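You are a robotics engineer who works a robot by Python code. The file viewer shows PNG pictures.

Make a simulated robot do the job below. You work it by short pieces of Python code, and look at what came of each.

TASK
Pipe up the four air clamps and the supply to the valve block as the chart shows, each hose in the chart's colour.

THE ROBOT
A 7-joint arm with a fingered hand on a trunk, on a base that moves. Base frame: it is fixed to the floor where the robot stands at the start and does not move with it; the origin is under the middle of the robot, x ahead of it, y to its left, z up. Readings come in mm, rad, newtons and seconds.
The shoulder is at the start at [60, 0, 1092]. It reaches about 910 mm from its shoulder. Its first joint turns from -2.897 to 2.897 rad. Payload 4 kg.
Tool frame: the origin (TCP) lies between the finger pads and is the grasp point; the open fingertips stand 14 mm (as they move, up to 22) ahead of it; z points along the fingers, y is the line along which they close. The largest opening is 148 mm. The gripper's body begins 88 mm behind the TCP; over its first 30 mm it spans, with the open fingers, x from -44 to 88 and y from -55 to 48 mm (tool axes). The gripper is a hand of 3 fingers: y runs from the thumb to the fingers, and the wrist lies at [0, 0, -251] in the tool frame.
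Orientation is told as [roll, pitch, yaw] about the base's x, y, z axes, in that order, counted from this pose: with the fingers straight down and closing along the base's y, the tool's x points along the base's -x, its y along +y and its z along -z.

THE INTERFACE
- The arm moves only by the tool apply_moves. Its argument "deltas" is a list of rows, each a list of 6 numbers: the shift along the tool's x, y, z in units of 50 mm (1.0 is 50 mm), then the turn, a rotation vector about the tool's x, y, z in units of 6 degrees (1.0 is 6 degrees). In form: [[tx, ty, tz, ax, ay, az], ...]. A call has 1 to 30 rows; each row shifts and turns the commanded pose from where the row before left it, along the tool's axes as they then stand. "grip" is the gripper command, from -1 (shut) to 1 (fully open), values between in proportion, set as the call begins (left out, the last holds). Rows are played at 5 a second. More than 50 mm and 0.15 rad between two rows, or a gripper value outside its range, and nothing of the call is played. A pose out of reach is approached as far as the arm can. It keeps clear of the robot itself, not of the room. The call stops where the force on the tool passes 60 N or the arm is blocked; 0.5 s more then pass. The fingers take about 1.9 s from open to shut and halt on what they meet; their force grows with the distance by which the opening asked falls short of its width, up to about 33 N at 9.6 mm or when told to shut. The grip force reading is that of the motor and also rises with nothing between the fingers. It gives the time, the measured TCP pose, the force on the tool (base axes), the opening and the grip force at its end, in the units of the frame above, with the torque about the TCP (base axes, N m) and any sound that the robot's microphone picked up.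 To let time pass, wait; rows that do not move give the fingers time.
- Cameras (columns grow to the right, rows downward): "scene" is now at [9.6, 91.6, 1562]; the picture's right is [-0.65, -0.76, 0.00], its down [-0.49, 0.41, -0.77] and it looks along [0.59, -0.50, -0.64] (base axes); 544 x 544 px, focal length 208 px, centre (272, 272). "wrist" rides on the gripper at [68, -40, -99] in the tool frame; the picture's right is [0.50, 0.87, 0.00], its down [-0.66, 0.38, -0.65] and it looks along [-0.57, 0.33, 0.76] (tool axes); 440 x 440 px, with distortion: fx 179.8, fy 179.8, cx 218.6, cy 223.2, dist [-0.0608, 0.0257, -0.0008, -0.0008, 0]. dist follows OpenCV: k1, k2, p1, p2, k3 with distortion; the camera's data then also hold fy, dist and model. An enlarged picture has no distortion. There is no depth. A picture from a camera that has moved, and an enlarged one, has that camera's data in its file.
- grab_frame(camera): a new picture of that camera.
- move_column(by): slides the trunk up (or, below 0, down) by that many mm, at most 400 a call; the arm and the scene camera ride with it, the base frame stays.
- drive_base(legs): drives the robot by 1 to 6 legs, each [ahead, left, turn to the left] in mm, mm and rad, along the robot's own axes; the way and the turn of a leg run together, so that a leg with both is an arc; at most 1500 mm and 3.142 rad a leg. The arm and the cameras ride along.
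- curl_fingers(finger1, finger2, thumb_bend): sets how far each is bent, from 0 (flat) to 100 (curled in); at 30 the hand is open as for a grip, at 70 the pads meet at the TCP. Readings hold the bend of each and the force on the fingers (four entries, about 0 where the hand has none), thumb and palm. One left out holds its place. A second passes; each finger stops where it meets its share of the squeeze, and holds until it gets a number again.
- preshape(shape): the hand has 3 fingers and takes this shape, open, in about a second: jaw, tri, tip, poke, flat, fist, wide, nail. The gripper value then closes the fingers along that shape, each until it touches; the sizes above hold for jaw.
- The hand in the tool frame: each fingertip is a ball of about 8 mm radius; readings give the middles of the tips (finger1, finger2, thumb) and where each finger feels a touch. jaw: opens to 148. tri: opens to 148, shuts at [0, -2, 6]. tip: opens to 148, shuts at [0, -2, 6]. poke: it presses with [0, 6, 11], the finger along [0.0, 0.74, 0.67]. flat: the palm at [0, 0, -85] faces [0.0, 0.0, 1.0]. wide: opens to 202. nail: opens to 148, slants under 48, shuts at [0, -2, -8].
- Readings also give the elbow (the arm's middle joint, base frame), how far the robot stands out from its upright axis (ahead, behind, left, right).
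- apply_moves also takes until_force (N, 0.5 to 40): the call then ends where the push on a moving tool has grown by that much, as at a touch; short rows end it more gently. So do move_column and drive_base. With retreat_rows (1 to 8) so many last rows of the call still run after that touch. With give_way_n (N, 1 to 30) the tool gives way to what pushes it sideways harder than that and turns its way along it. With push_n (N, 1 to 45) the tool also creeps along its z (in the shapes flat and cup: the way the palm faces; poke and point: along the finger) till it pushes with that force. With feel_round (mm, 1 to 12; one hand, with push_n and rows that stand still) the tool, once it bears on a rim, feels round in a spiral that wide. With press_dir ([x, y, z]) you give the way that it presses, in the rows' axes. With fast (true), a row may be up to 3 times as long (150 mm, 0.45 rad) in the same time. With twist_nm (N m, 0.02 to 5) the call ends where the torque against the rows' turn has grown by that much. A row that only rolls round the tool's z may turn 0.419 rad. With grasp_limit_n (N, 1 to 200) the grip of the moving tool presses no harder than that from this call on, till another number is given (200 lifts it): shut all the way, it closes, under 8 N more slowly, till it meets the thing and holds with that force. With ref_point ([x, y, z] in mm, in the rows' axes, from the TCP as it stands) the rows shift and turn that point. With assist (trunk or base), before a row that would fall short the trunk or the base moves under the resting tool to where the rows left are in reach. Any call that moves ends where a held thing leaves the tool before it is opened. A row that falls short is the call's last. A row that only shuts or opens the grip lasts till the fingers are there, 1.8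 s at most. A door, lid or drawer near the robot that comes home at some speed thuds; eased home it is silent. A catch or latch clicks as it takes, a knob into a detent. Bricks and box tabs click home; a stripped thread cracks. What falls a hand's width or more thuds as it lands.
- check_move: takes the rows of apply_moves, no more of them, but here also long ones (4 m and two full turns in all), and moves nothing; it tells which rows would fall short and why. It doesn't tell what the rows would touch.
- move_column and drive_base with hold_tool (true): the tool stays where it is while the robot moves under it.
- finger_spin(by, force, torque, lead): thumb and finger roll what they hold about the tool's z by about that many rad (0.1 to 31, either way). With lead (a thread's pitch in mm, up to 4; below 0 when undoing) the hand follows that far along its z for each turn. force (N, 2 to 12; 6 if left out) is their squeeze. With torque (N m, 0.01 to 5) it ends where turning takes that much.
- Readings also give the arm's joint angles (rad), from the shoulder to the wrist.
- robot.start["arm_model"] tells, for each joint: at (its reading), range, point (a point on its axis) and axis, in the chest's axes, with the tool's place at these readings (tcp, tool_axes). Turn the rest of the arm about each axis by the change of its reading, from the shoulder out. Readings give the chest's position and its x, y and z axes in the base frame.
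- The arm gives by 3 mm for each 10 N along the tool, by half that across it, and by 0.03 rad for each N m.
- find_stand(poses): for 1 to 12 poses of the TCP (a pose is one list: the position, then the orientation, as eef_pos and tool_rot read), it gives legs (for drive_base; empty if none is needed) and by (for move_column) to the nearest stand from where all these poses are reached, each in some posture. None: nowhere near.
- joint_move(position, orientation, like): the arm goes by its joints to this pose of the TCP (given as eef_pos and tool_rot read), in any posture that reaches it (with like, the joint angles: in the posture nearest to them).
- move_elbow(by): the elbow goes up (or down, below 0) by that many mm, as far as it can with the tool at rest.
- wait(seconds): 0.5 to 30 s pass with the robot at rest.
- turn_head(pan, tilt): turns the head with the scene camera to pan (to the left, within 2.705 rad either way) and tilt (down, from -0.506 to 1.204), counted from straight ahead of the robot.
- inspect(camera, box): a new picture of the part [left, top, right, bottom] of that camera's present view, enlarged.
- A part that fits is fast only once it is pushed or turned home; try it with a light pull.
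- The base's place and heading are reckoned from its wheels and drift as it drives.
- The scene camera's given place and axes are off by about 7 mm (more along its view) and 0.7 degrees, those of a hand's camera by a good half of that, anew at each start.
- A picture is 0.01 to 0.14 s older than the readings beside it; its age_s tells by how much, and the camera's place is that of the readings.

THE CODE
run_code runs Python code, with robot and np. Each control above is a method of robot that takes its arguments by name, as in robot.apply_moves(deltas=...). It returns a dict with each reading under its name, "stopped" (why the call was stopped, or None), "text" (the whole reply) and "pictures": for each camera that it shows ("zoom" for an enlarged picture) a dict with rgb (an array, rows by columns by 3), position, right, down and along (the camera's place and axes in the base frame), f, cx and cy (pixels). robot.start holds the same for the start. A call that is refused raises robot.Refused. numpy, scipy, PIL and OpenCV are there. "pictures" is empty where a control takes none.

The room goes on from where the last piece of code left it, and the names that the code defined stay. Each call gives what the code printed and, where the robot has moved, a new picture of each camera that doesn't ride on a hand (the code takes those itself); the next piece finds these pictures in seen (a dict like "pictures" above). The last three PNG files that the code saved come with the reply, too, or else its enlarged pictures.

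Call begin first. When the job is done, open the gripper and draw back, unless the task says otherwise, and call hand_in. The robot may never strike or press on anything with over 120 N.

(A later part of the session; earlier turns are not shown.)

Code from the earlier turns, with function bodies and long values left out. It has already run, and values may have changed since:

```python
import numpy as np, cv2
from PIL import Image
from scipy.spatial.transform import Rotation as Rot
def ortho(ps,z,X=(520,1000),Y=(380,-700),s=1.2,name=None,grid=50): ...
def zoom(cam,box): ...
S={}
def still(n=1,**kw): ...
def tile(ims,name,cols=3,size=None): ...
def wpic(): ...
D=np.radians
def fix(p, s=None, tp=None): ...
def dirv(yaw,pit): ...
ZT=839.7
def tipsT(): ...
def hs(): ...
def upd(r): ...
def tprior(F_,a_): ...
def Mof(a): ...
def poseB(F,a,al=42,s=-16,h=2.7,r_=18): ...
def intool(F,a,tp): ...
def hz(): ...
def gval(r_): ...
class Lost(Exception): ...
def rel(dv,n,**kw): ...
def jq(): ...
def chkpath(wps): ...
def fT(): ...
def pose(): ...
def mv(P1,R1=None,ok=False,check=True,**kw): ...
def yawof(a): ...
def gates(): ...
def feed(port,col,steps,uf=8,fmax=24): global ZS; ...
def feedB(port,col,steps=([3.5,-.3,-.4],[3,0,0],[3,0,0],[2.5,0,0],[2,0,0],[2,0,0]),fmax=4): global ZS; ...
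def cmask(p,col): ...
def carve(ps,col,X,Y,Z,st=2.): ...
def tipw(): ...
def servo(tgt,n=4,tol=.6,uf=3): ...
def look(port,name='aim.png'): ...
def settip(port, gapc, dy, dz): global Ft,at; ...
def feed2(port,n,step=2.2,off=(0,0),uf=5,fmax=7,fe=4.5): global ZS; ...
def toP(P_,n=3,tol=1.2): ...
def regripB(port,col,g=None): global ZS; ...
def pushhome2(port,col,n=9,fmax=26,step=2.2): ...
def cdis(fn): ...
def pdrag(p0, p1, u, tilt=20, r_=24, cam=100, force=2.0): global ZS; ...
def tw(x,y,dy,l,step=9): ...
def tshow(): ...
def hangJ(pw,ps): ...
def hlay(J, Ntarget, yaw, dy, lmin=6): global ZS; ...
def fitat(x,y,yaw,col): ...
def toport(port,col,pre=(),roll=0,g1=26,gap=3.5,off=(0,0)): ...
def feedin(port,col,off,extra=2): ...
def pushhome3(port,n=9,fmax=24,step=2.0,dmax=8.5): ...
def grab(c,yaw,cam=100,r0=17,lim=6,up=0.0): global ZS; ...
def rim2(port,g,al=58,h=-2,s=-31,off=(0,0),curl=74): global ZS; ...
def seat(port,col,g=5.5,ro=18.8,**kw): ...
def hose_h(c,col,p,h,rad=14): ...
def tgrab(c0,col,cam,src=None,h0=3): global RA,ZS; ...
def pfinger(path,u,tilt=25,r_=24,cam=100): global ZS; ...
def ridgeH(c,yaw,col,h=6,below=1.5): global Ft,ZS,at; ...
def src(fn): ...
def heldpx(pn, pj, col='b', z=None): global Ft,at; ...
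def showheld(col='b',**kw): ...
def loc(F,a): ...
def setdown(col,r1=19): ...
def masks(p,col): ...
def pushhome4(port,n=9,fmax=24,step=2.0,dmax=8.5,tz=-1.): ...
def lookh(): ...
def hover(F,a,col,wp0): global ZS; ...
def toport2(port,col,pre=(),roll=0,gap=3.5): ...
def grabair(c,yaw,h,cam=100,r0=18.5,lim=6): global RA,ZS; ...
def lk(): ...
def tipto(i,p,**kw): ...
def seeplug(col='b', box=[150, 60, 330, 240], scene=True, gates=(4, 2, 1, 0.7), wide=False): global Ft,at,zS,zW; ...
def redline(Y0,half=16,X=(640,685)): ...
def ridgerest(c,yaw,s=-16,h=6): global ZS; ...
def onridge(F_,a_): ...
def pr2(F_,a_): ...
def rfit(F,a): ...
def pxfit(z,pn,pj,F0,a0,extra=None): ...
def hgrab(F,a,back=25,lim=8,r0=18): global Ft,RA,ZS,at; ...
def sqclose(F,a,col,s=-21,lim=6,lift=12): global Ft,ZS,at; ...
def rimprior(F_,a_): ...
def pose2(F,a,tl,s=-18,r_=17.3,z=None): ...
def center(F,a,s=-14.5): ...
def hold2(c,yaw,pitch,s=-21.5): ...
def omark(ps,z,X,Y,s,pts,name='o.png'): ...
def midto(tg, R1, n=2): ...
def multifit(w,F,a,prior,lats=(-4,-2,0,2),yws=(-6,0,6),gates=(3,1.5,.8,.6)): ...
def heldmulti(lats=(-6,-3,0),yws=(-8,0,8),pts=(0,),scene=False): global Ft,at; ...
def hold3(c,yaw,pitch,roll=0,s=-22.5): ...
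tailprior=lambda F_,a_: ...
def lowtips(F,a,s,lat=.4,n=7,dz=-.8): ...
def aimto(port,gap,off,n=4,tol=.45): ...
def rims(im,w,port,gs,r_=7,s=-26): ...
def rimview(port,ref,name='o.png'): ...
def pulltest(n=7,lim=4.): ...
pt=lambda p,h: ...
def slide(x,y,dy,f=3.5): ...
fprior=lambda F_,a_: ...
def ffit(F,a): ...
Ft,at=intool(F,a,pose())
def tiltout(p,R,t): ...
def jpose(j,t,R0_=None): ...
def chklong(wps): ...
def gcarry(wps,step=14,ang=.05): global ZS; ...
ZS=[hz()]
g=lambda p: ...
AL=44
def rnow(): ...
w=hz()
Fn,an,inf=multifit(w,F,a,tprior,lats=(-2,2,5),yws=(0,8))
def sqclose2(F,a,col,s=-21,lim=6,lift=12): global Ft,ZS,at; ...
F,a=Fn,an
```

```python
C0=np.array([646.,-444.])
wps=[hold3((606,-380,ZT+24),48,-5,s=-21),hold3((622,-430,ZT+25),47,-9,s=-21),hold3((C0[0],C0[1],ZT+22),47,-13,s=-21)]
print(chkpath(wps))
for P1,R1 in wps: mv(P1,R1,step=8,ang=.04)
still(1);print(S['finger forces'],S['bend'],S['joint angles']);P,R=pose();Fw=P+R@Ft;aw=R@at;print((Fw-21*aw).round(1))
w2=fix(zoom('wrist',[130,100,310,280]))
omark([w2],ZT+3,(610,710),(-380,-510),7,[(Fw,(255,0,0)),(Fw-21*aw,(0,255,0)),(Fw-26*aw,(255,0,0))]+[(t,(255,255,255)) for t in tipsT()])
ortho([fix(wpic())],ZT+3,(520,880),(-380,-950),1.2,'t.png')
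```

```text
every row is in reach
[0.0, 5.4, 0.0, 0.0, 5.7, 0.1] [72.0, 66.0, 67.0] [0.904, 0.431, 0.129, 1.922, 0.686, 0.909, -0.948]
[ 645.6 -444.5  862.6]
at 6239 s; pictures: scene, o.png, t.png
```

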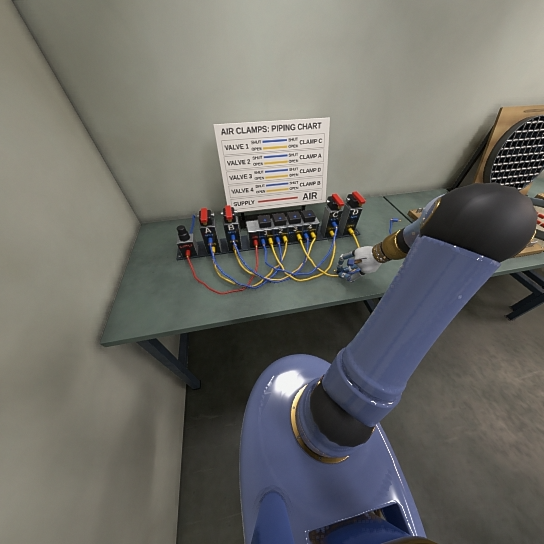

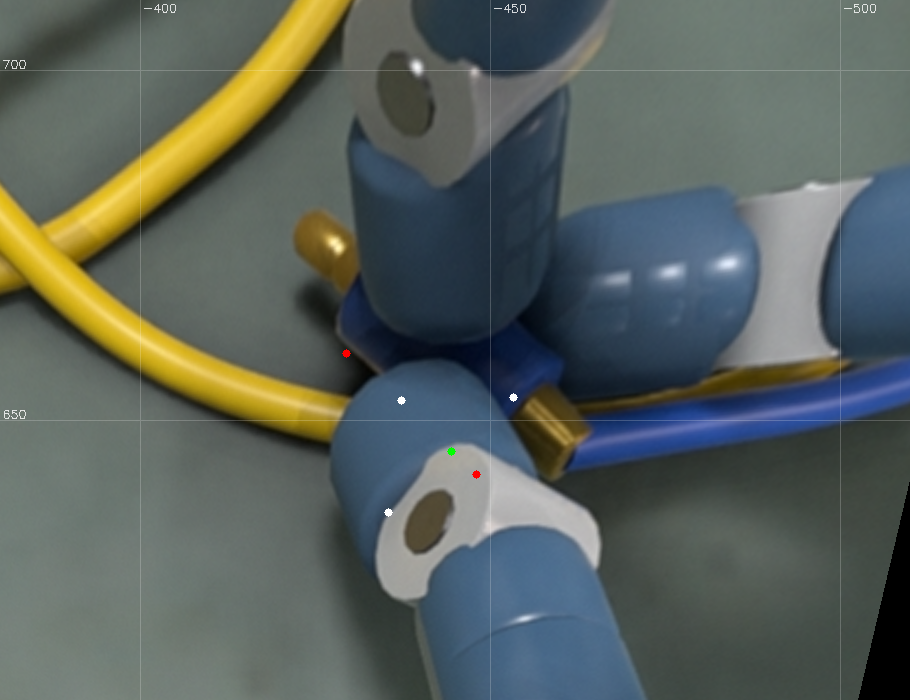

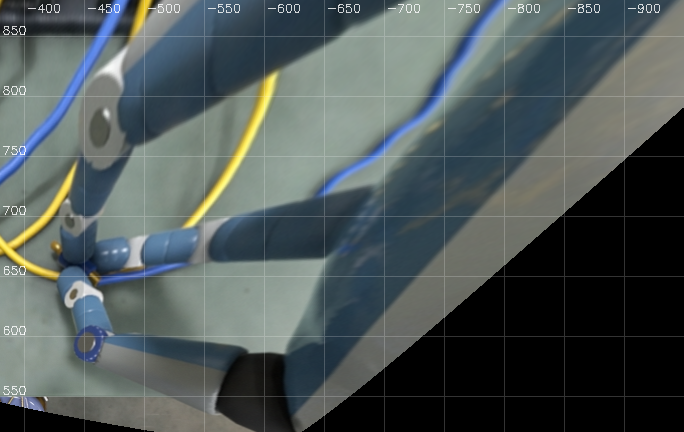

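```python
C0=np.array([648.2,-446.])
def ontoridge(C0,yaw,pitch=-13,s=-21):
    global ZS
    mv(*hold3((C0[0],C0[1],ZT+18),yaw,pitch,s=s),step=2.5,ang=.03);still(1);f0=S['finger forces'][1]
    for i in range(10):
        P,R=pose();cc=P+R@(Ft+s*at);e=C0-cc[:2];rel([np.clip(e[0]*.5,-.8,.8),np.clip(e[1]*.5,-.8,.8),-1.1],2);still(1)
        P,R=pose();cc=P+R@(Ft+s*at);print((cc-[0,0,ZT]).round(1),(tipsT()[1:,2]-ZT).round(1),fT(),S['finger forces'])
        if cc[2]-ZT<11.9 or fT()[2]>1.6 or S['finger forces'][1]>f0+.9 or S['finger forces'][0]>1: break
    heldmulti(lats=(0,),yws=(0,))
ontoridge(C0,51)
```

```text
[ 648.3 -446.6   15. ] [17.2 17.9] [ 0.3  0.4 -0.5] [0.1, 4.9, 0.0, 0.0, 5.2, 0.1]
[ 647.4 -445.7   14.1] [17.5 16.6] [ 1.  -0.  -0.6] [0.1, 5.4, 0.0, 0.0, 5.0, 0.0]
[ 648.8 -445.5   12.5] [16.1 15. ] [ 0.3 -0.4  0.8] [0.1, 5.7, 0.0, 0.0, 5.4, 0.0]
[ 647.9 -446.9   10.2] [13.5 12.1] [-1.1  0.1  1.6] [0.5, 4.0, 0.1, 0.0, 3.8, 0.1]
[ 663.1 -430.3  845.1] yaw 48.4 pitch -13.6 [79] 0.119 tips [[-13.8, 1.0, 14.2], [-22.2, -12.6, 2.9], [-22.6, 12.0, 1.4]] touch [[-10.0, 0.4, 7.2], [-23.0, -6.8, 2.5], [-22.2, 6.7, 2.0]] AL 46.5 [0.5, 4.0, 0.1, 0.0, 3.8, 0.1]
at 6245 s; pictures: scene, o.png
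```

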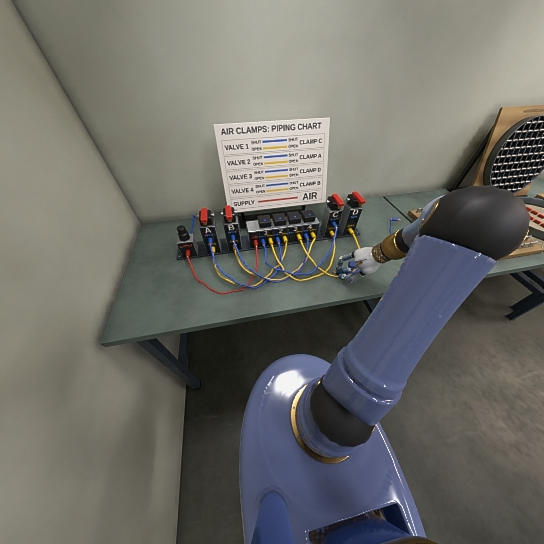

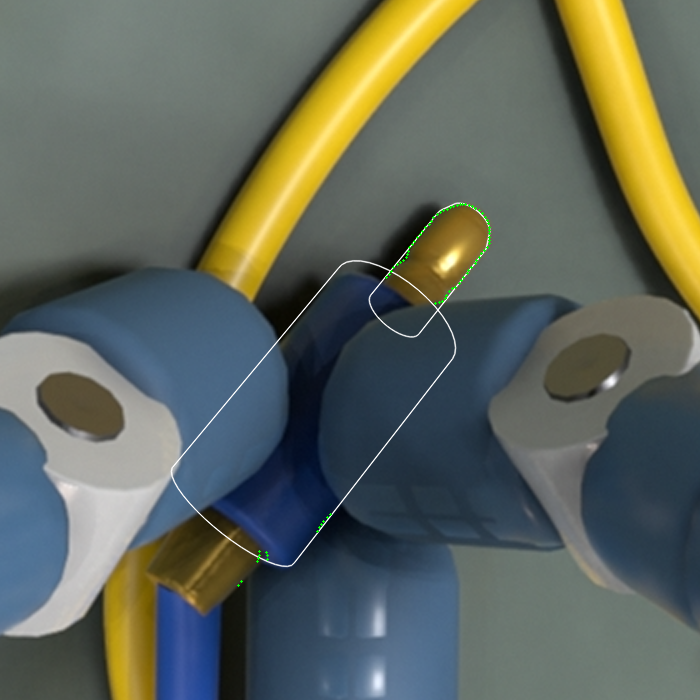

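```python
def deepen(back=0.,drop=5.):
    global ZS,Ft,at
    P,R=pose();aw=R@at;Fw=P+R@Ft+[0,0,1.];ah=dirv(D(yawof(aw)),0);m0=tipsT()[1:].mean(0)
    upd(robot.curl_fingers(finger1=62,finger2=65.5,thumb_bend=65.5));ZS=[hz()];print(S['bend'],S['finger forces'],(tipsT()-[0,0,ZT]).round(1).tolist(),fT())
    tg=m0-(back+.6)*ah;tg[2]=m0[2]-drop
    for i in range(4):
        ff=S['finger forces']
        if max(ff[1],ff[4])>.6 or fT()[2]>2 or tipsT()[1:,2].mean()<tg[2]+.5: break
        e=tg-tipsT()[1:].mean(0);rel(np.r_[np.clip(e[:2]*.6,-1.2,1.2),max(e[2]*.8,-2.0)],2);print((tipsT()[1:].mean(0)-tg).round(1),(tipsT()[1:,2]-ZT).round(1),S['finger forces'],fT())
    ZS.append(hz())
    still(1,grip=gval(13),grasp_limit_n=5);still(1);hs();print((tipsT()[1:,2]-ZT).round(1),fT());ZS.append(hz())
    Ft,at=intool(Fw,aw,pose())
    rel([0,0,12],4);still(1);hs();ZS.append(hz())
    tile([z_['rgb'] for z_ in ZS],'t.png',4,330)
def openf1(b=56):
    for i in range(6):
        upd(robot.curl_fingers(finger1=b-3))
        if S['bend'][0]<=b: break
deepen(-.5,4.5);openf1();heldmulti(lats=(-2,1),yws=(-8,0),pts=(0,))
```

```text
[68.0, 66.0, 65.0] [0.0, 0.1, 0.0, 0.1, 0.1, 0.1] [[658.6, -433.6, 26.3], [658.8, -455.9, 13.1], [635.7, -436.9, 12.6]] [ 0.8 -0.4 -0.3]
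[-0.  -0.9  4.9] [13.4 13. ] [0.1, 0.1, 0.0, 0.1, 0.1, 0.1] [0.1 0.  0.7]
[0.6 0.9 4.2] [12.6 12.3] [0.0, 0.2, 0.0, 0.0, 0.2, 0.0] [-0.2  2.1  4.2]
bend [68.0, 67.0, 67.0] ff [0.2, 5.7, 0.1, 0.0, 5.8, 0.0] gf 5.4 tips [[13.4, 7.3, 3.7], [-9.0, 9.5, 5.8], [0.1, -13.1, 6.2]] touch [None, [-7.8, 5.2, 6.1], [-2.3, -7.6, 5.9]]
[13.3 11.4] [-0.8  1.1  3.9]
bend [68.0, 67.0, 67.0] ff [0.1, 5.4, 0.0, 0.1, 5.5, 0.0] gf 5.4 tips [[11.3, 7.3, 2.5], [-9.0, 9.5, 5.8], [0.1, -13.1, 6.2]] touch [None, [-6.6, 5.4, 6.0], [-1.8, -7.8, 6.2]]
[ 667.2 -425.9  854.6] yaw 48.0 pitch -11.1 [123] 0.132 tips [[3.3, -0.5, 29.4], [-24.0, -12.7, 2.8], [-25.8, 11.5, 0.5]] touch [[-24.4, -7.1, 2.3], [-26.1, 7.2, 1.5]] AL 43.9 [0.0, 4.9, 0.0, 0.0, 5.0, 0.0]
at 6253 s; pictures: scene, t.png, o.png
```

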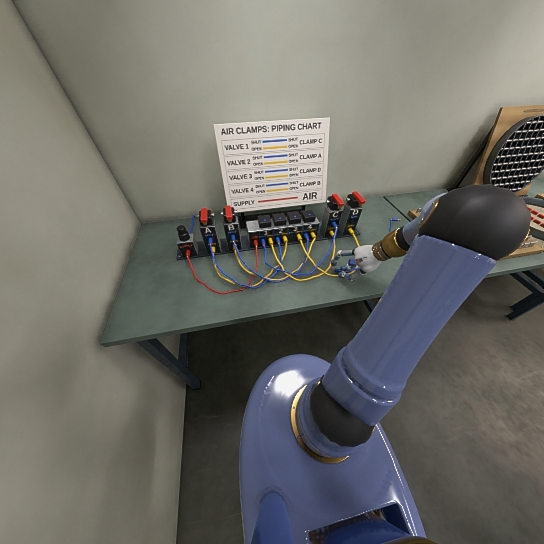

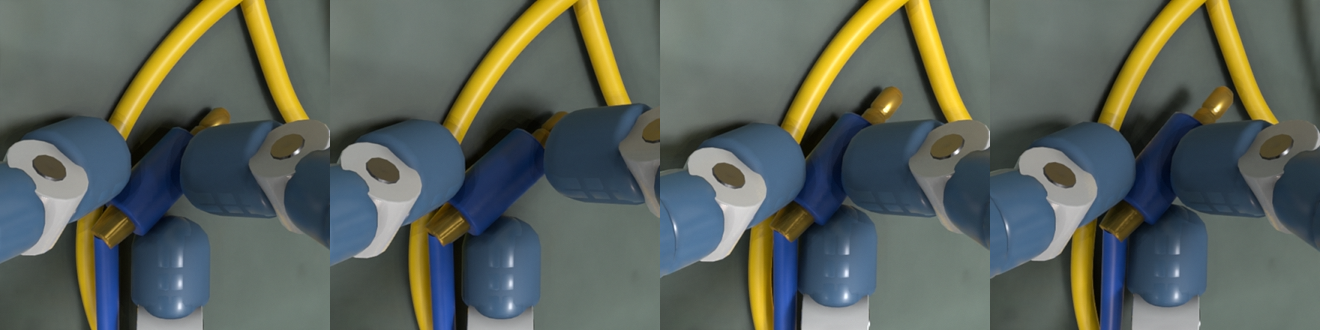

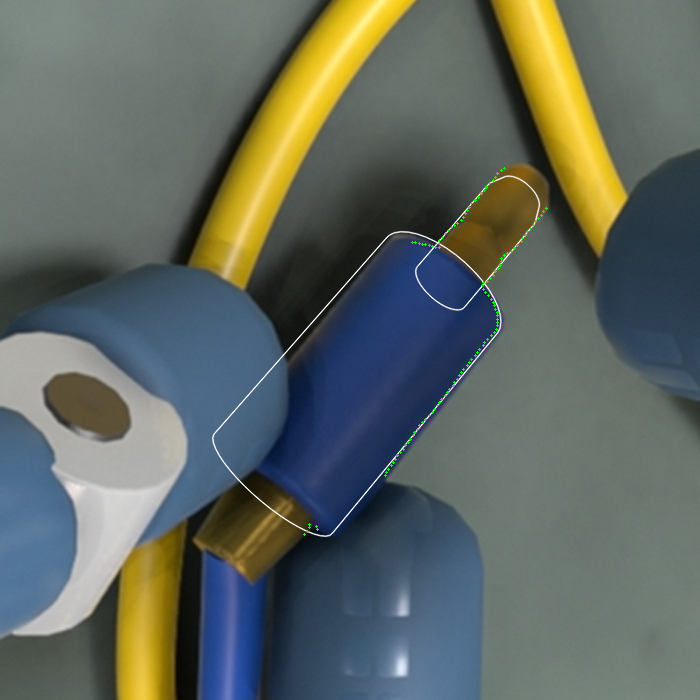

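```python
def gripq(n=8):
    T_=[];ff=[]
    for i in range(n):
        still(1)
        if S['touch'] and S['touch'][1] and S['touch'][2]: T_.append(np.array(S['touch'][1:])-np.array(S['fingertips'][1:]));ff.append((S['finger forces'][1]+S['finger forces'][4])/2)
    d=np.mean(T_,0);tp=np.array(S['fingertips'][1:]);l=tp[1]-tp[0];L=np.linalg.norm(l);l/=L;u=np.cross(at,l);u/=np.linalg.norm(u);u*=np.sign(-u[2]);f_=np.cross(l,u);f_*=np.sign(f_@at)
    print('sep',round(L,1),'normals up',(np.degrees(np.arcsin(d@u/np.linalg.norm(d,axis=1)))).round(1),'fwd',(np.degrees(np.arcsin(d@f_/np.linalg.norm(d,axis=1)))).round(1),np.round(ff,1),tp.tolist())
gripq(10)
w=fix(zoom('wrist',[185,160,255,230]));o=(255*(np.asarray(w['rgb'])/255.)**.7).astype(np.uint8);Image.fromarray(o).resize((700,700)).save('o.png')
```

```text
sep 24.4 normals up [-9.7  0.4] fwd [12.  -0.4] [5. 5. 5. 5. 5. 5. 5. 5. 5. 5.] [[-9.0, 9.5, 5.8], [0.1, -13.1, 6.2]]
at 6256 s; pictures: scene, o.png
```

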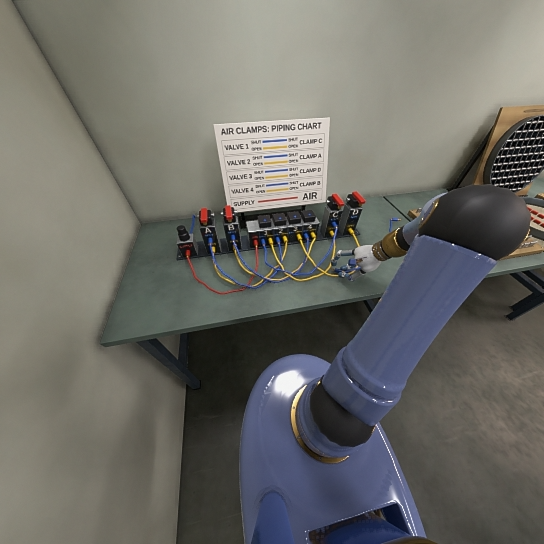

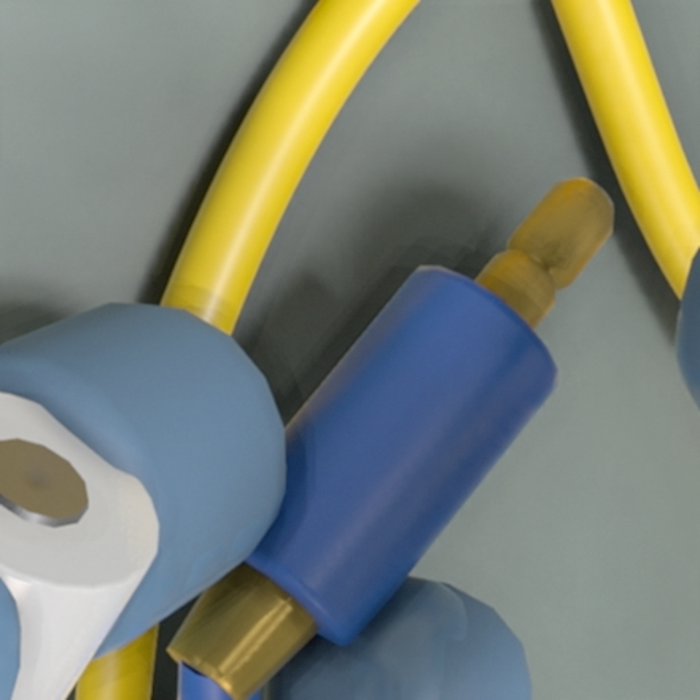

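```python
heldmulti(lats=(0,),yws=(0,),pts=(6,10))
P0_,R0_=pose();mv(P0_+[22,8,6],step=4);still(1);wa=fix(zoom('wrist',[100,100,300,300]))
mv(P0_+[-22,-4,6],step=5);still(1);wb=fix(zoom('wrist',[130,100,330,300]));print(S['finger forces'])
oa=ortho([wa],ZT+5,(620,690),(-390,-510),5,grid=10);ob=ortho([wb],ZT+5,(620,690),(-390,-510),5,grid=10);Image.fromarray(np.vstack([oa,ob])).save('t.png')
```

```text
[ 665.7 -425.1  857.2] yaw 51.3 pitch -5.3 [141] 0.135 tips [[7.3, -4.1, 26.5], [-23.8, -13.0, 2.7], [-24.4, 11.3, 0.7]] touch [[-23.9, -7.1, 1.5], [-24.7, 7.1, 1.9]] AL 38.0 [0.0, 5.1, 0.0, 0.1, 5.0, 0.0]
[0.0, 5.1, 0.1, 0.1, 5.0, 0.0]
at 6261 s; pictures: scene, o.png, t.png
```

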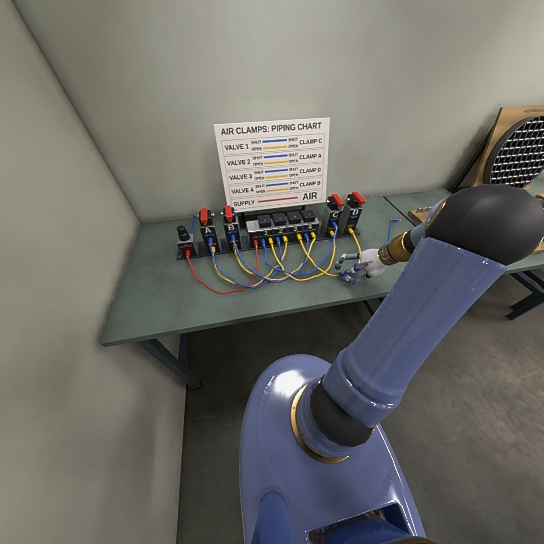

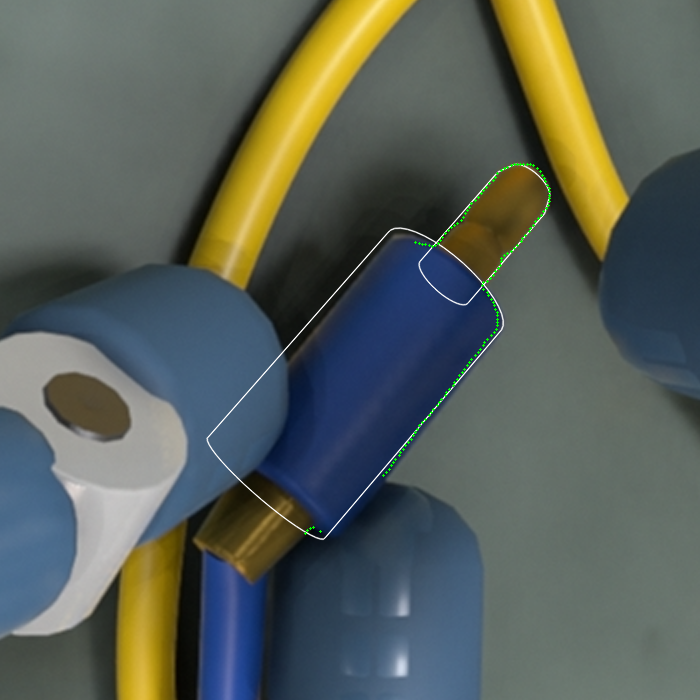

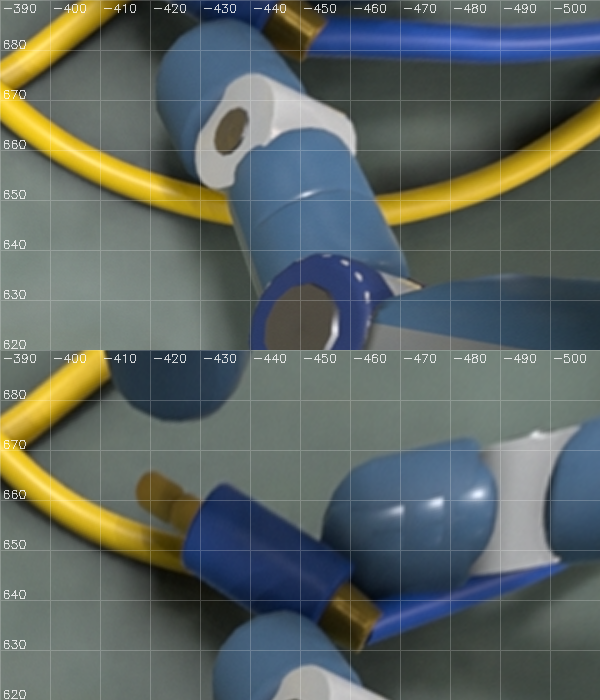

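```python
C0=np.array([646.6,-452.])
mv(*hold3((C0[0],C0[1],ZT+24),60,-12,s=-18.5),step=4,ang=.035)
mv(*hold3((C0[0],C0[1],ZT+19),60,-12,s=-18.5),step=2.5,ang=.03);still(1);f0=S['finger forces'][1]
for i in range(10):
    P,R=pose();cc=P+R@(Ft-18.5*at);e=C0-cc[:2];rel([np.clip(e[0]*.5,-.8,.8),np.clip(e[1]*.5,-.8,.8),-1.0],2);still(1)
    P,R=pose();cc=P+R@(Ft-18.5*at);print((cc-[0,0,ZT]).round(1),(tipsT()[1:,2]-ZT).round(1),fT(),S['finger forces'])
    if cc[2]-ZT<13.3 or fT()[2]>1.4 or abs(S['finger forces'][1]-f0)>.8: break
w2=fix(zoom('wrist',[130,100,310,280]));Fw=P+R@Ft;aw=R@at
omark([w2],ZT+5,(610,710),(-390,-520),6,[(Fw,(255,0,0)),(Fw-18.5*aw,(0,255,0)),(Fw-26*aw,(255,0,0))]+[(t,(255,255,255)) for t in tipsT()])
```

```text
[ 647.3 -452.    18.9] [23.3 21.5] [ 0.6 -0.6  0.5] [0.0, 5.0, 0.0, 0.0, 5.1, 0.0]
[ 646.1 -452.4   17.8] [22.2 20.4] [ 0.4  0.1 -0.5] [0.0, 5.0, 0.1, 0.0, 5.0, 0.0]
[ 648.4 -452.1   16.9] [21.3 19.5] [ 0.6 -0.2  0.5] [0.0, 5.0, 0.0, 0.1, 5.1, 0.0]
[ 645.8 -451.8   18. ] [22.4 20.6] [ 0.4  1.  -0.8] [0.0, 5.0, 0.0, 0.0, 5.0, 0.0]
[ 647.  -451.5   14.3] [18.7 16.9] [1.2 0.7 0.3] [0.0, 5.0, 0.0, 0.0, 5.0, 0.0]
[ 647.  -451.5   14.3] [18.7 16.9] [ 0.5 -0.5  0. ] [0.0, 5.0, 0.0, 0.0, 4.9, 0.0]
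[ 645.2 -453.    13.7] [18.1 16.3] [-0.6  0.3 -0.7] [0.0, 5.1, 0.0, 0.1, 5.2, 0.0]
[ 646.4 -452.5   12.1] [16.5 14.7] [ 0.4 -0.3  0.2] [0.0, 5.1, 0.0, 0.0, 4.9, 0.0]
at 6271 s; pictures: scene, o.png
```

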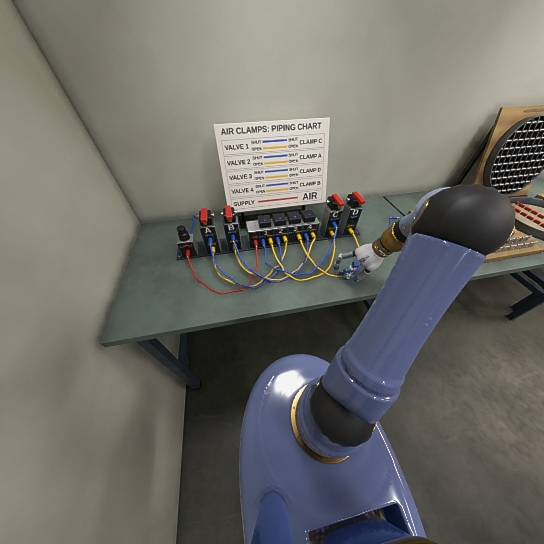

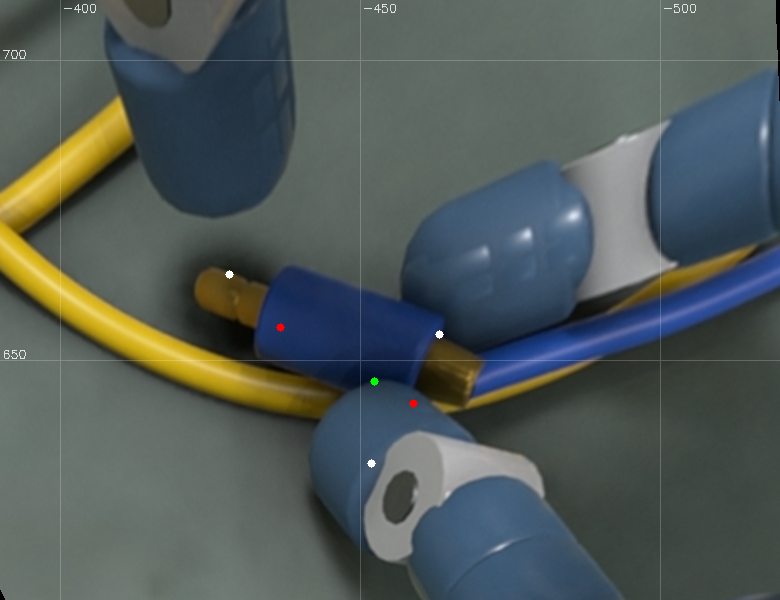

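```python
rel([0,0,9],3);C0=np.array([645.0,-452.])
mv(*hold3((C0[0],C0[1],ZT+21),58,-1,s=-17.5),step=3,ang=.03);still(1);f0=S['finger forces'][1];Z0=[]
def ridgeview(s):
    P,R=pose();w2=fix(zoom('wrist',[130,100,310,280]));Fw=P+R@Ft;aw=R@at
    omark([w2],ZT+5,(615,690),(-400,-510),6,[(Fw,(255,0,0)),(Fw+s*aw,(0,255,0)),(Fw-26*aw,(255,0,0))]+[(t,(255,255,255)) for t in tipsT()]);return np.array(Image.open('o.png'))
Z0.append(ridgeview(-17.5))
for i in range(11):
    P,R=pose();cc=P+R@(Ft-17.5*at);e=C0-cc[:2];rel([np.clip(e[0]*.5,-.8,.8),np.clip(e[1]*.5,-.8,.8),-1.0],2);still(1)
    P,R=pose();cc=P+R@(Ft-17.5*at);print((cc-[0,0,ZT]).round(1),(tipsT()[1:,2]-ZT).round(1),fT(),S['finger forces'])
    if cc[2]-ZT<12.8 or fT()[2]>1.4 or abs(S['finger forces'][1]-f0)>.6: break
Z0.append(ridgeview(-17.5));Image.fromarray(np.hstack(Z0)).save('o.png')
```

```text
[ 643.9 -451.9   19.9] [23.2 21.3] [ 0.1 -0.2 -0.6] [0.1, 5.0, 0.1, 0.1, 5.0, 0.1]
[ 644.2 -451.8   18.6] [21.9 20. ] [-0.2 -0.1 -0.8] [0.0, 5.0, 0.1, 0.0, 5.0, 0.0]
[ 644.2 -451.8   18. ] [21.3 19.4] [-0.1 -0.3 -0.8] [0.0, 4.8, 0.0, 0.1, 5.0, 0.1]
[ 645.1 -453.    15.8] [19.1 17.2] [-0.1 -0.7  0.1] [0.0, 5.1, 0.1, 0.0, 4.9, 0.0]
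[ 644.5 -452.2   16.4] [19.7 17.8] [-0.3 -0.3  0.4] [0.1, 5.0, 0.1, 0.0, 5.0, 0.0]
[ 645.5 -452.2   13.7] [17.  15.1] [-0.   0.5  0.7] [0.1, 5.1, 0.0, 0.0, 5.1, 0.0]
[ 646.7 -451.6   12.7] [16.  14.1] [ 0.5  1.2 -0.4] [0.0, 5.0, 0.1, 0.0, 5.0, 0.0]
at 6281 s; pictures: scene, o.png
```

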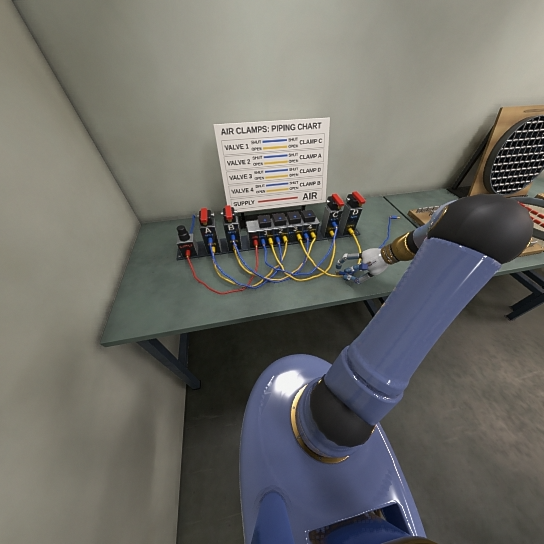

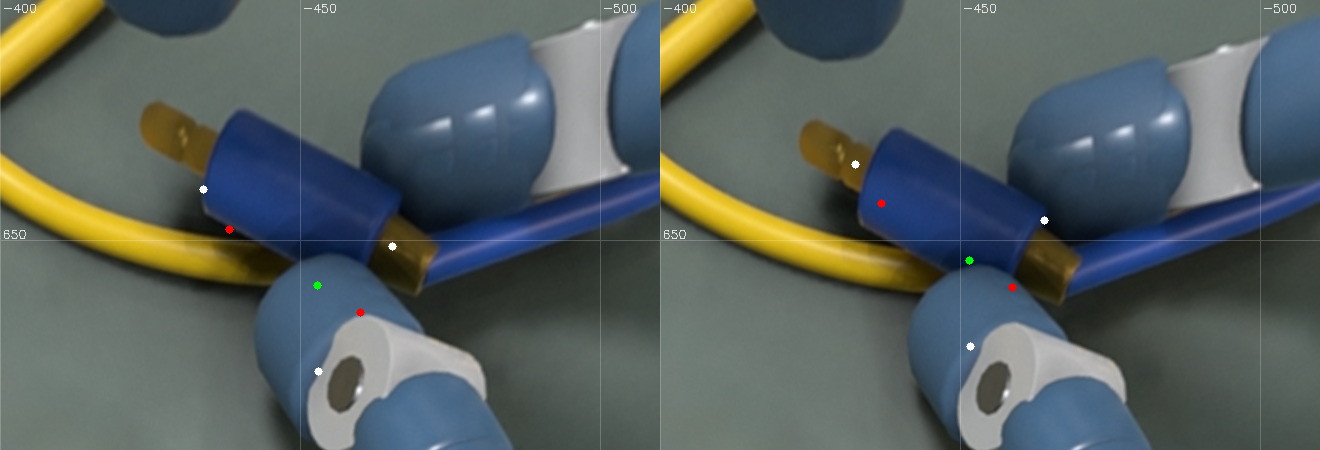

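```python
C0=np.array([643.8,-452.]);rel([-1.5,0,1.2],2);still(1)
for i in range(9):
    P,R=pose();cc=P+R@(Ft-17.5*at);e=C0-cc[:2];rel([np.clip(e[0]*.5,-.8,.8),np.clip(e[1]*.5,-.8,.8),-.8 if np.linalg.norm(e)<1.5 else 0],2);still(2)
    P,R=pose();cc=P+R@(Ft-17.5*at);print((cc-[0,0,ZT]).round(1),(tipsT()[1:,2]-ZT).round(1),fT(),S['finger forces'])
    if cc[2]-ZT<10.8 or fT()[2]>1.0 or abs(S['finger forces'][1]-f0)>.6: break
ridgeview(-17.5);Image.fromarray(hz()['rgb']).save('t.png')
```

```text
[ 643.  -451.7   12.7] [16.  14.1] [1.1 0.9 1.1] [0.0, 5.1, 0.0, 0.1, 5.1, 0.1]
at 6283 s; pictures: scene, o.png, t.png
```

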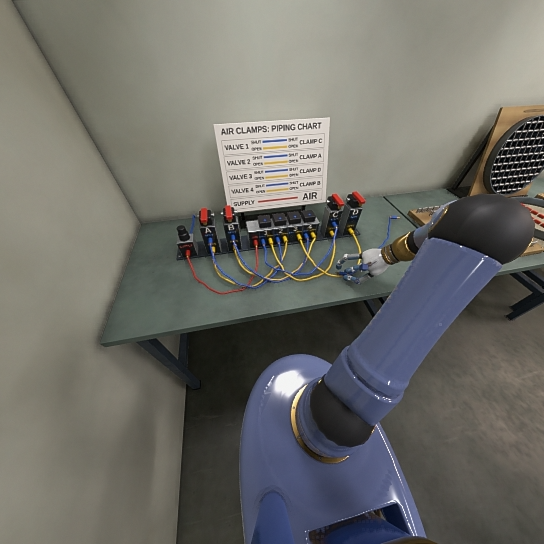

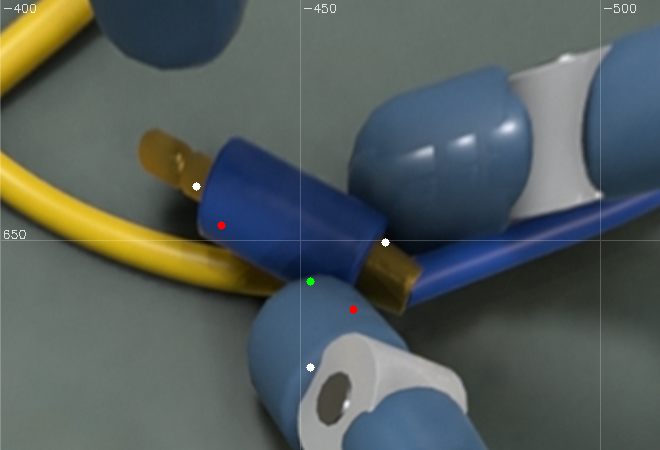

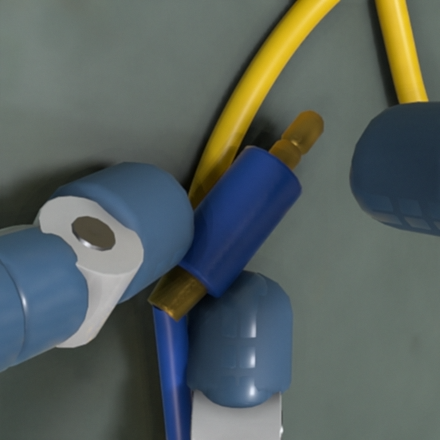

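```python
for i in range(4):
    upd(robot.curl_fingers(finger1=63))
    if S['bend'][0]>=62: break
print(S['bend'],S['finger forces'])
def deepen(fwd=0.,drop=3.,right=0.):
    global ZS,Ft,at
    P,R=pose();aw=R@at;Fw=P+R@Ft+[0,0,1.];ah=dirv(D(yawof(aw)),0);m0=tipsT()[1:].mean(0)
    upd(robot.curl_fingers(finger2=65.5,thumb_bend=65.5));ZS=[hz()];print(S['bend'],S['finger forces'],(tipsT()-[0,0,ZT]).round(1).tolist(),fT())
    tg=m0+(fwd-.6)*ah+right*np.array([ah[1],-ah[0],0]);tg[2]=m0[2]-drop
    for i in range(5):
        ff=S['finger forces'];e=tg-tipsT()[1:].mean(0);dn=max(ff[1],ff[4])>.6 or fT()[2]>1.8 or e[2]>-.5
        if dn and np.linalg.norm(e[:2])<1.3: break
        rel(np.r_[np.clip(e[:2]*.7,-2,2),0 if dn else max(e[2]*.7,-1.4)],2);print((tipsT()[1:].mean(0)-tg).round(1),(tipsT()[1:,2]-ZT).round(1),S['finger forces'],fT())
    ZS.append(hz())
    still(1,grip=gval(13),grasp_limit_n=5);still(1);hs();print((tipsT()[1:,2]-ZT).round(1),fT());ZS.append(hz())
    Ft,at=intool(Fw,aw,pose())
    rel([0,0,12],4);still(1);hs();ZS.append(hz())
    tile([z_['rgb'] for z_ in ZS],'t.png',4,330)
deepen(3.8,3.2,.5);openf1();heldmulti(lats=(-2,1),yws=(-8,0),pts=(0,-8,-16));gripq(8)
```

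```text
[63.0, 67.0, 67.0] [0.1, 5.1, 0.0, 0.0, 4.9, 0.1]
[63.0, 65.0, 66.0] [0.0, 0.0, 0.1, 0.0, 0.1, 0.0] [[652.1, -440.4, 30.5], [650.4, -468.5, 13.4], [623.4, -450.8, 12.7]] [0.9 0.4 0.1]
[-3.5 -1.9  1.3] [13.4 12.9] [0.0, 0.0, 0.1, 0.1, 0.0, 0.1] [ 1.3 -0.6  0.7]
[-2.4 -0.9  2.2] [14.1 13.9] [0.1, 0.0, 0.0, 0.1, 0.3, 0.1] [-0.1 -0.2  1. ]
[ 0.9 -2.2  1. ] [12.9 12.7] [0.1, 0.0, 0.0, 0.0, 0.2, 0.0] [-0.6 -0.3  2.4]
[ 0.1 -0.1 -0.4] [11.8 11.2] [0.0, 0.0, 0.0, 0.1, 0.1, 0.1] [-1.1 -0.4  1.7]
bend [66.0, 67.0, 67.0] ff [2.6, 4.0, 0.0, 0.0, 4.9, 0.0] gf 3.6 tips [[14.2, 8.9, 5.1], [-12.4, 8.7, 6.4], [0.2, -13.7, 5.3]] touch [[12.3, 8.3, 12.6], [-9.9, 3.0, 6.5], [-1.9, -8.6, 6.7]]
[12.  13.2] [0.3 0.9 0.9]
bend [66.0, 67.0, 67.0] ff [3.6, 4.5, 0.0, 0.0, 5.1, 0.0] gf 4.7 tips [[13.7, 8.2, 4.8], [-12.4, 8.7, 6.4], [0.2, -13.7, 5.3]] touch [[12.3, 9.0, 12.6], [-9.6, 2.1, 6.2], [-1.5, -9.1, 7.3]]
[ 653.8 -434.3  864.2] yaw 63.8 pitch 5.6 [151] 0.125 tips [[10.2, -5.1, 24.3], [-25.1, -12.6, 2.9], [-22.2, 13.0, 2.9]] touch [[-23.0, -7.2, 2.7], [-20.4, 7.3, 1.2]] AL 30.5 [0.0, 4.9, 0.0, 0.0, 5.0, 0.0]
sep 25.7 normals up [  0.1 -10.7] fwd [-5.4  9.9] [5.  5.  5.  5.1 5.  5.  5.1 5.1] [[-11.3, 9.3, 6.2], [0.2, -13.7, 5.3]]
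at 6299 s; pictures: scene, t.png, o.png
```

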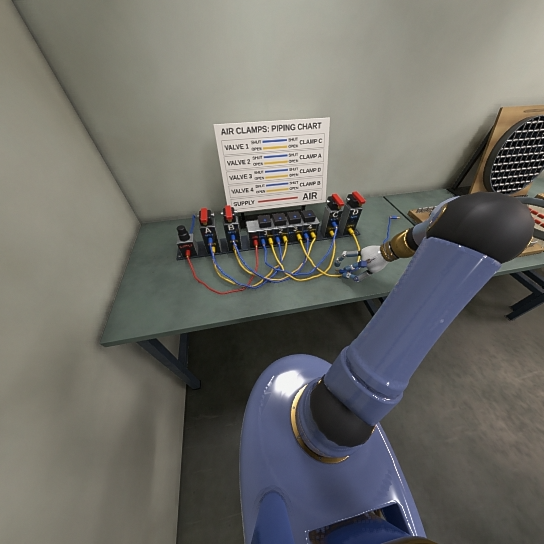

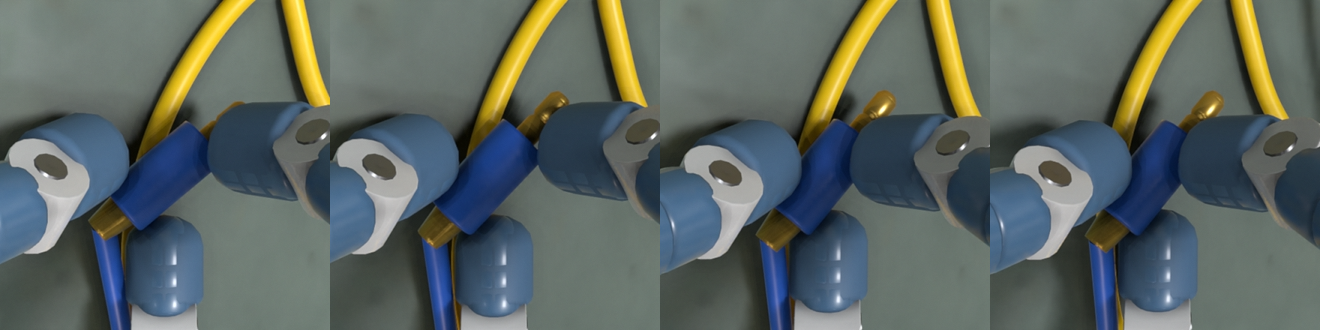

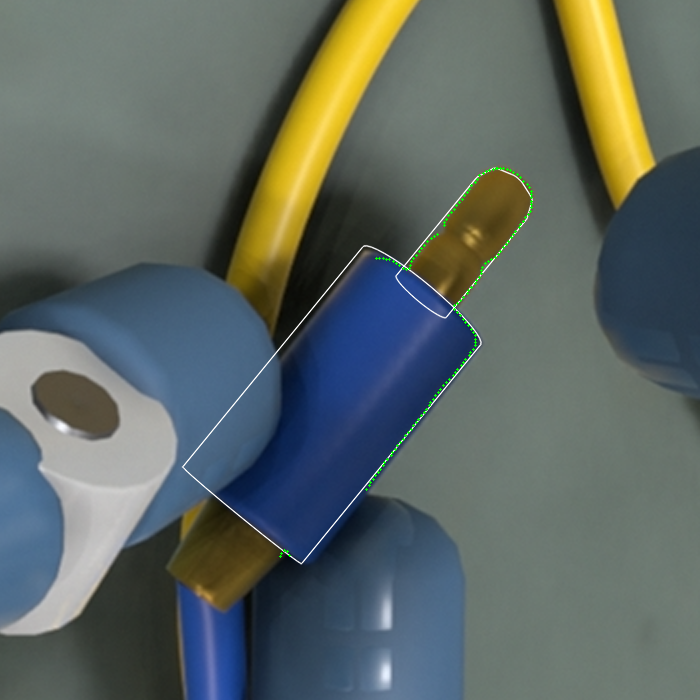

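```python
C0=np.array([644.0,-455.]);sc=-22.5
for i in range(4):
    upd(robot.curl_fingers(finger1=61))
    if S['bend'][0]>=60: break
mv(*hold3((C0[0],C0[1],ZT+21),58,-3,s=sc),step=3,ang=.03);still(1);f0=S['finger forces'][1];Z0=[ridgeview(sc)]
for i in range(12):
    P,R=pose();cc=P+R@(Ft+sc*at);e=C0-cc[:2];rel([np.clip(e[0]*.5,-.8,.8),np.clip(e[1]*.5,-.8,.8),-1.0],2);still(1)
    P,R=pose();cc=P+R@(Ft+sc*at);print((cc-[0,0,ZT]).round(1),(tipsT()[1:,2]-ZT).round(1),fT(),S['finger forces'])
    if cc[2]-ZT<12.5 or fT()[2]>1.4 or abs(S['finger forces'][1]-f0)>.6: break
Z0.append(ridgeview(sc));Image.fromarray(np.hstack(Z0)).save('o.png')
```

```text
[ 644.2 -455.2   21.7] [24.2 24.2] [-1.1  0.4  0.4] [0.0, 4.9, 0.0, 0.1, 5.0, 0.0]
[ 643.2 -453.3   18.6] [21.1 21.1] [-0.2  0.4 -0.4] [0.0, 4.9, 0.0, 0.1, 5.0, 0.0]
[ 643.2 -453.3   18.4] [20.9 20.9] [ 1.1  0.2 -0.1] [0.0, 5.0, 0.1, 0.0, 4.9, 0.1]
[ 643.6 -454.1   15.7] [18.2 18.2] [-0.2  0.2 -0.1] [0.0, 5.0, 0.0, 0.0, 4.9, 0.1]
[ 643.4 -455.7   16.5] [19. 19.] [-0.1  0.6  0. ] [0.0, 5.0, 0.1, 0.0, 5.0, 0.0]
[ 644.9 -456.9   15.7] [18.2 18.2] [0.1 0.2 0.2] [0.0, 5.0, 0.0, 0.0, 5.0, 0.1]
[ 643.2 -453.4   14.7] [17.2 17.2] [-0.3 -0.3 -0.8] [0.1, 5.2, 0.0, 0.0, 4.9, 0.0]
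[ 645.2 -454.9   12.3] [14.8 14.8] [-0.1 -0.4  0.7] [0.1, 5.1, 0.0, 0.0, 5.0, 0.0]
at 6310 s; pictures: scene, o.png
```

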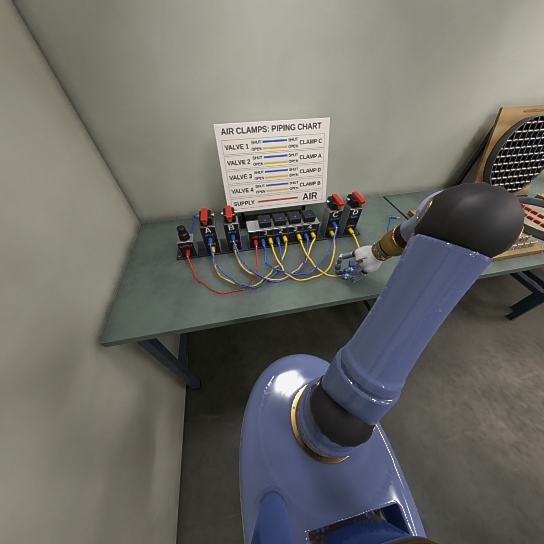

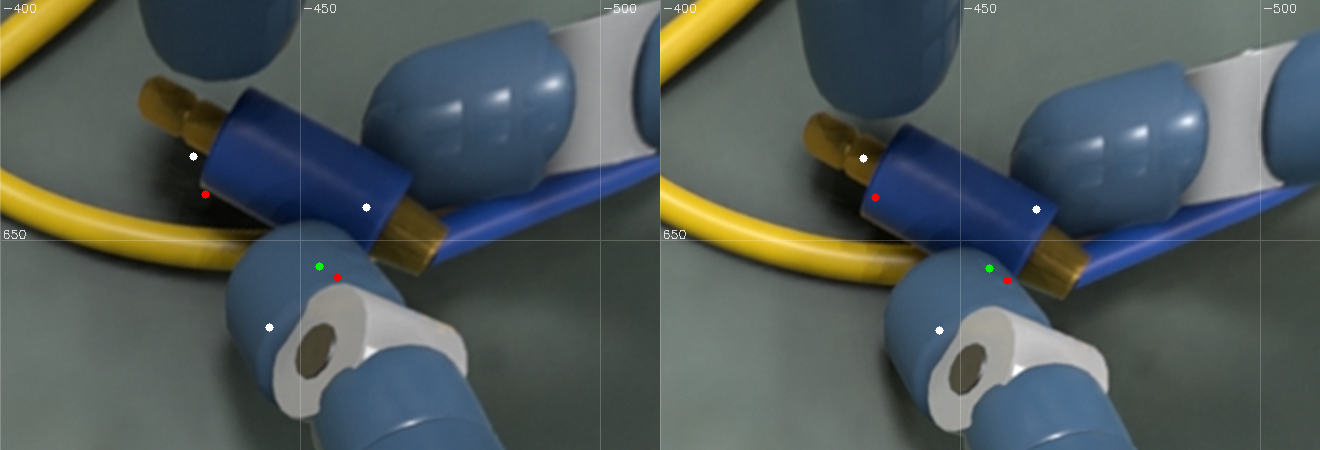

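```python
C0=np.array([647.6,-455.]);rel([0,0,4.5],2);rel([2.4,0,0],2);still(1)
for i in range(12):
    P,R=pose();cc=P+R@(Ft+sc*at);e=C0-cc[:2];rel([np.clip(e[0]*.5,-.8,.8),np.clip(e[1]*.5,-.8,.8),-1.0 if np.linalg.norm(e)<1.8 else 0],2);still(1)
    P,R=pose();cc=P+R@(Ft+sc*at);print((cc-[0,0,ZT]).round(1),(tipsT()[1:,2]-ZT).round(1),fT(),S['finger forces'])
    if cc[2]-ZT<12.5 or fT()[2]>1.4 or abs(S['finger forces'][1]-f0)>.6: break
ridgeview(sc);Image.fromarray(hz()['rgb']).save('t.png')
```

```text
[ 647.2 -456.    16.7] [19.2 19.2] [ 0.2  0.8 -0.4] [0.1, 5.0, 0.0, 0.1, 5.1, 0.1]
[ 648.4 -454.2   14.9] [17.4 17.4] [ 0.2 -0.5  0.2] [0.0, 5.1, 0.1, 0.0, 4.9, 0.0]
[ 646.2 -453.2   13.8] [16.3 16.3] [-0.5  0.3 -0.7] [0.0, 5.1, 0.0, 0.0, 5.0, 0.1]
[ 648.  -455.5   14. ] [16.5 16.5] [ 0.2 -0.8 -0.3] [0.0, 5.1, 0.0, 0.0, 5.2, 0.1]
[ 647.2 -455.4   14.3] [16.8 16.8] [ 0.   0.8 -0.1] [0.1, 5.1, 0.0, 0.0, 5.0, 0.0]
[ 647.8 -454.5   13.6] [16.1 16.1] [ 0.6  0.  -0.7] [0.0, 5.2, 0.1, 0.0, 4.9, 0.0]
[ 647.1 -454.5   11.8] [14.3 14.3] [ 0.4  1.1 -0.3] [0.0, 5.3, 0.1, 0.1, 5.1, 0.0]
at 6319 s; pictures: scene, o.png, t.png
```

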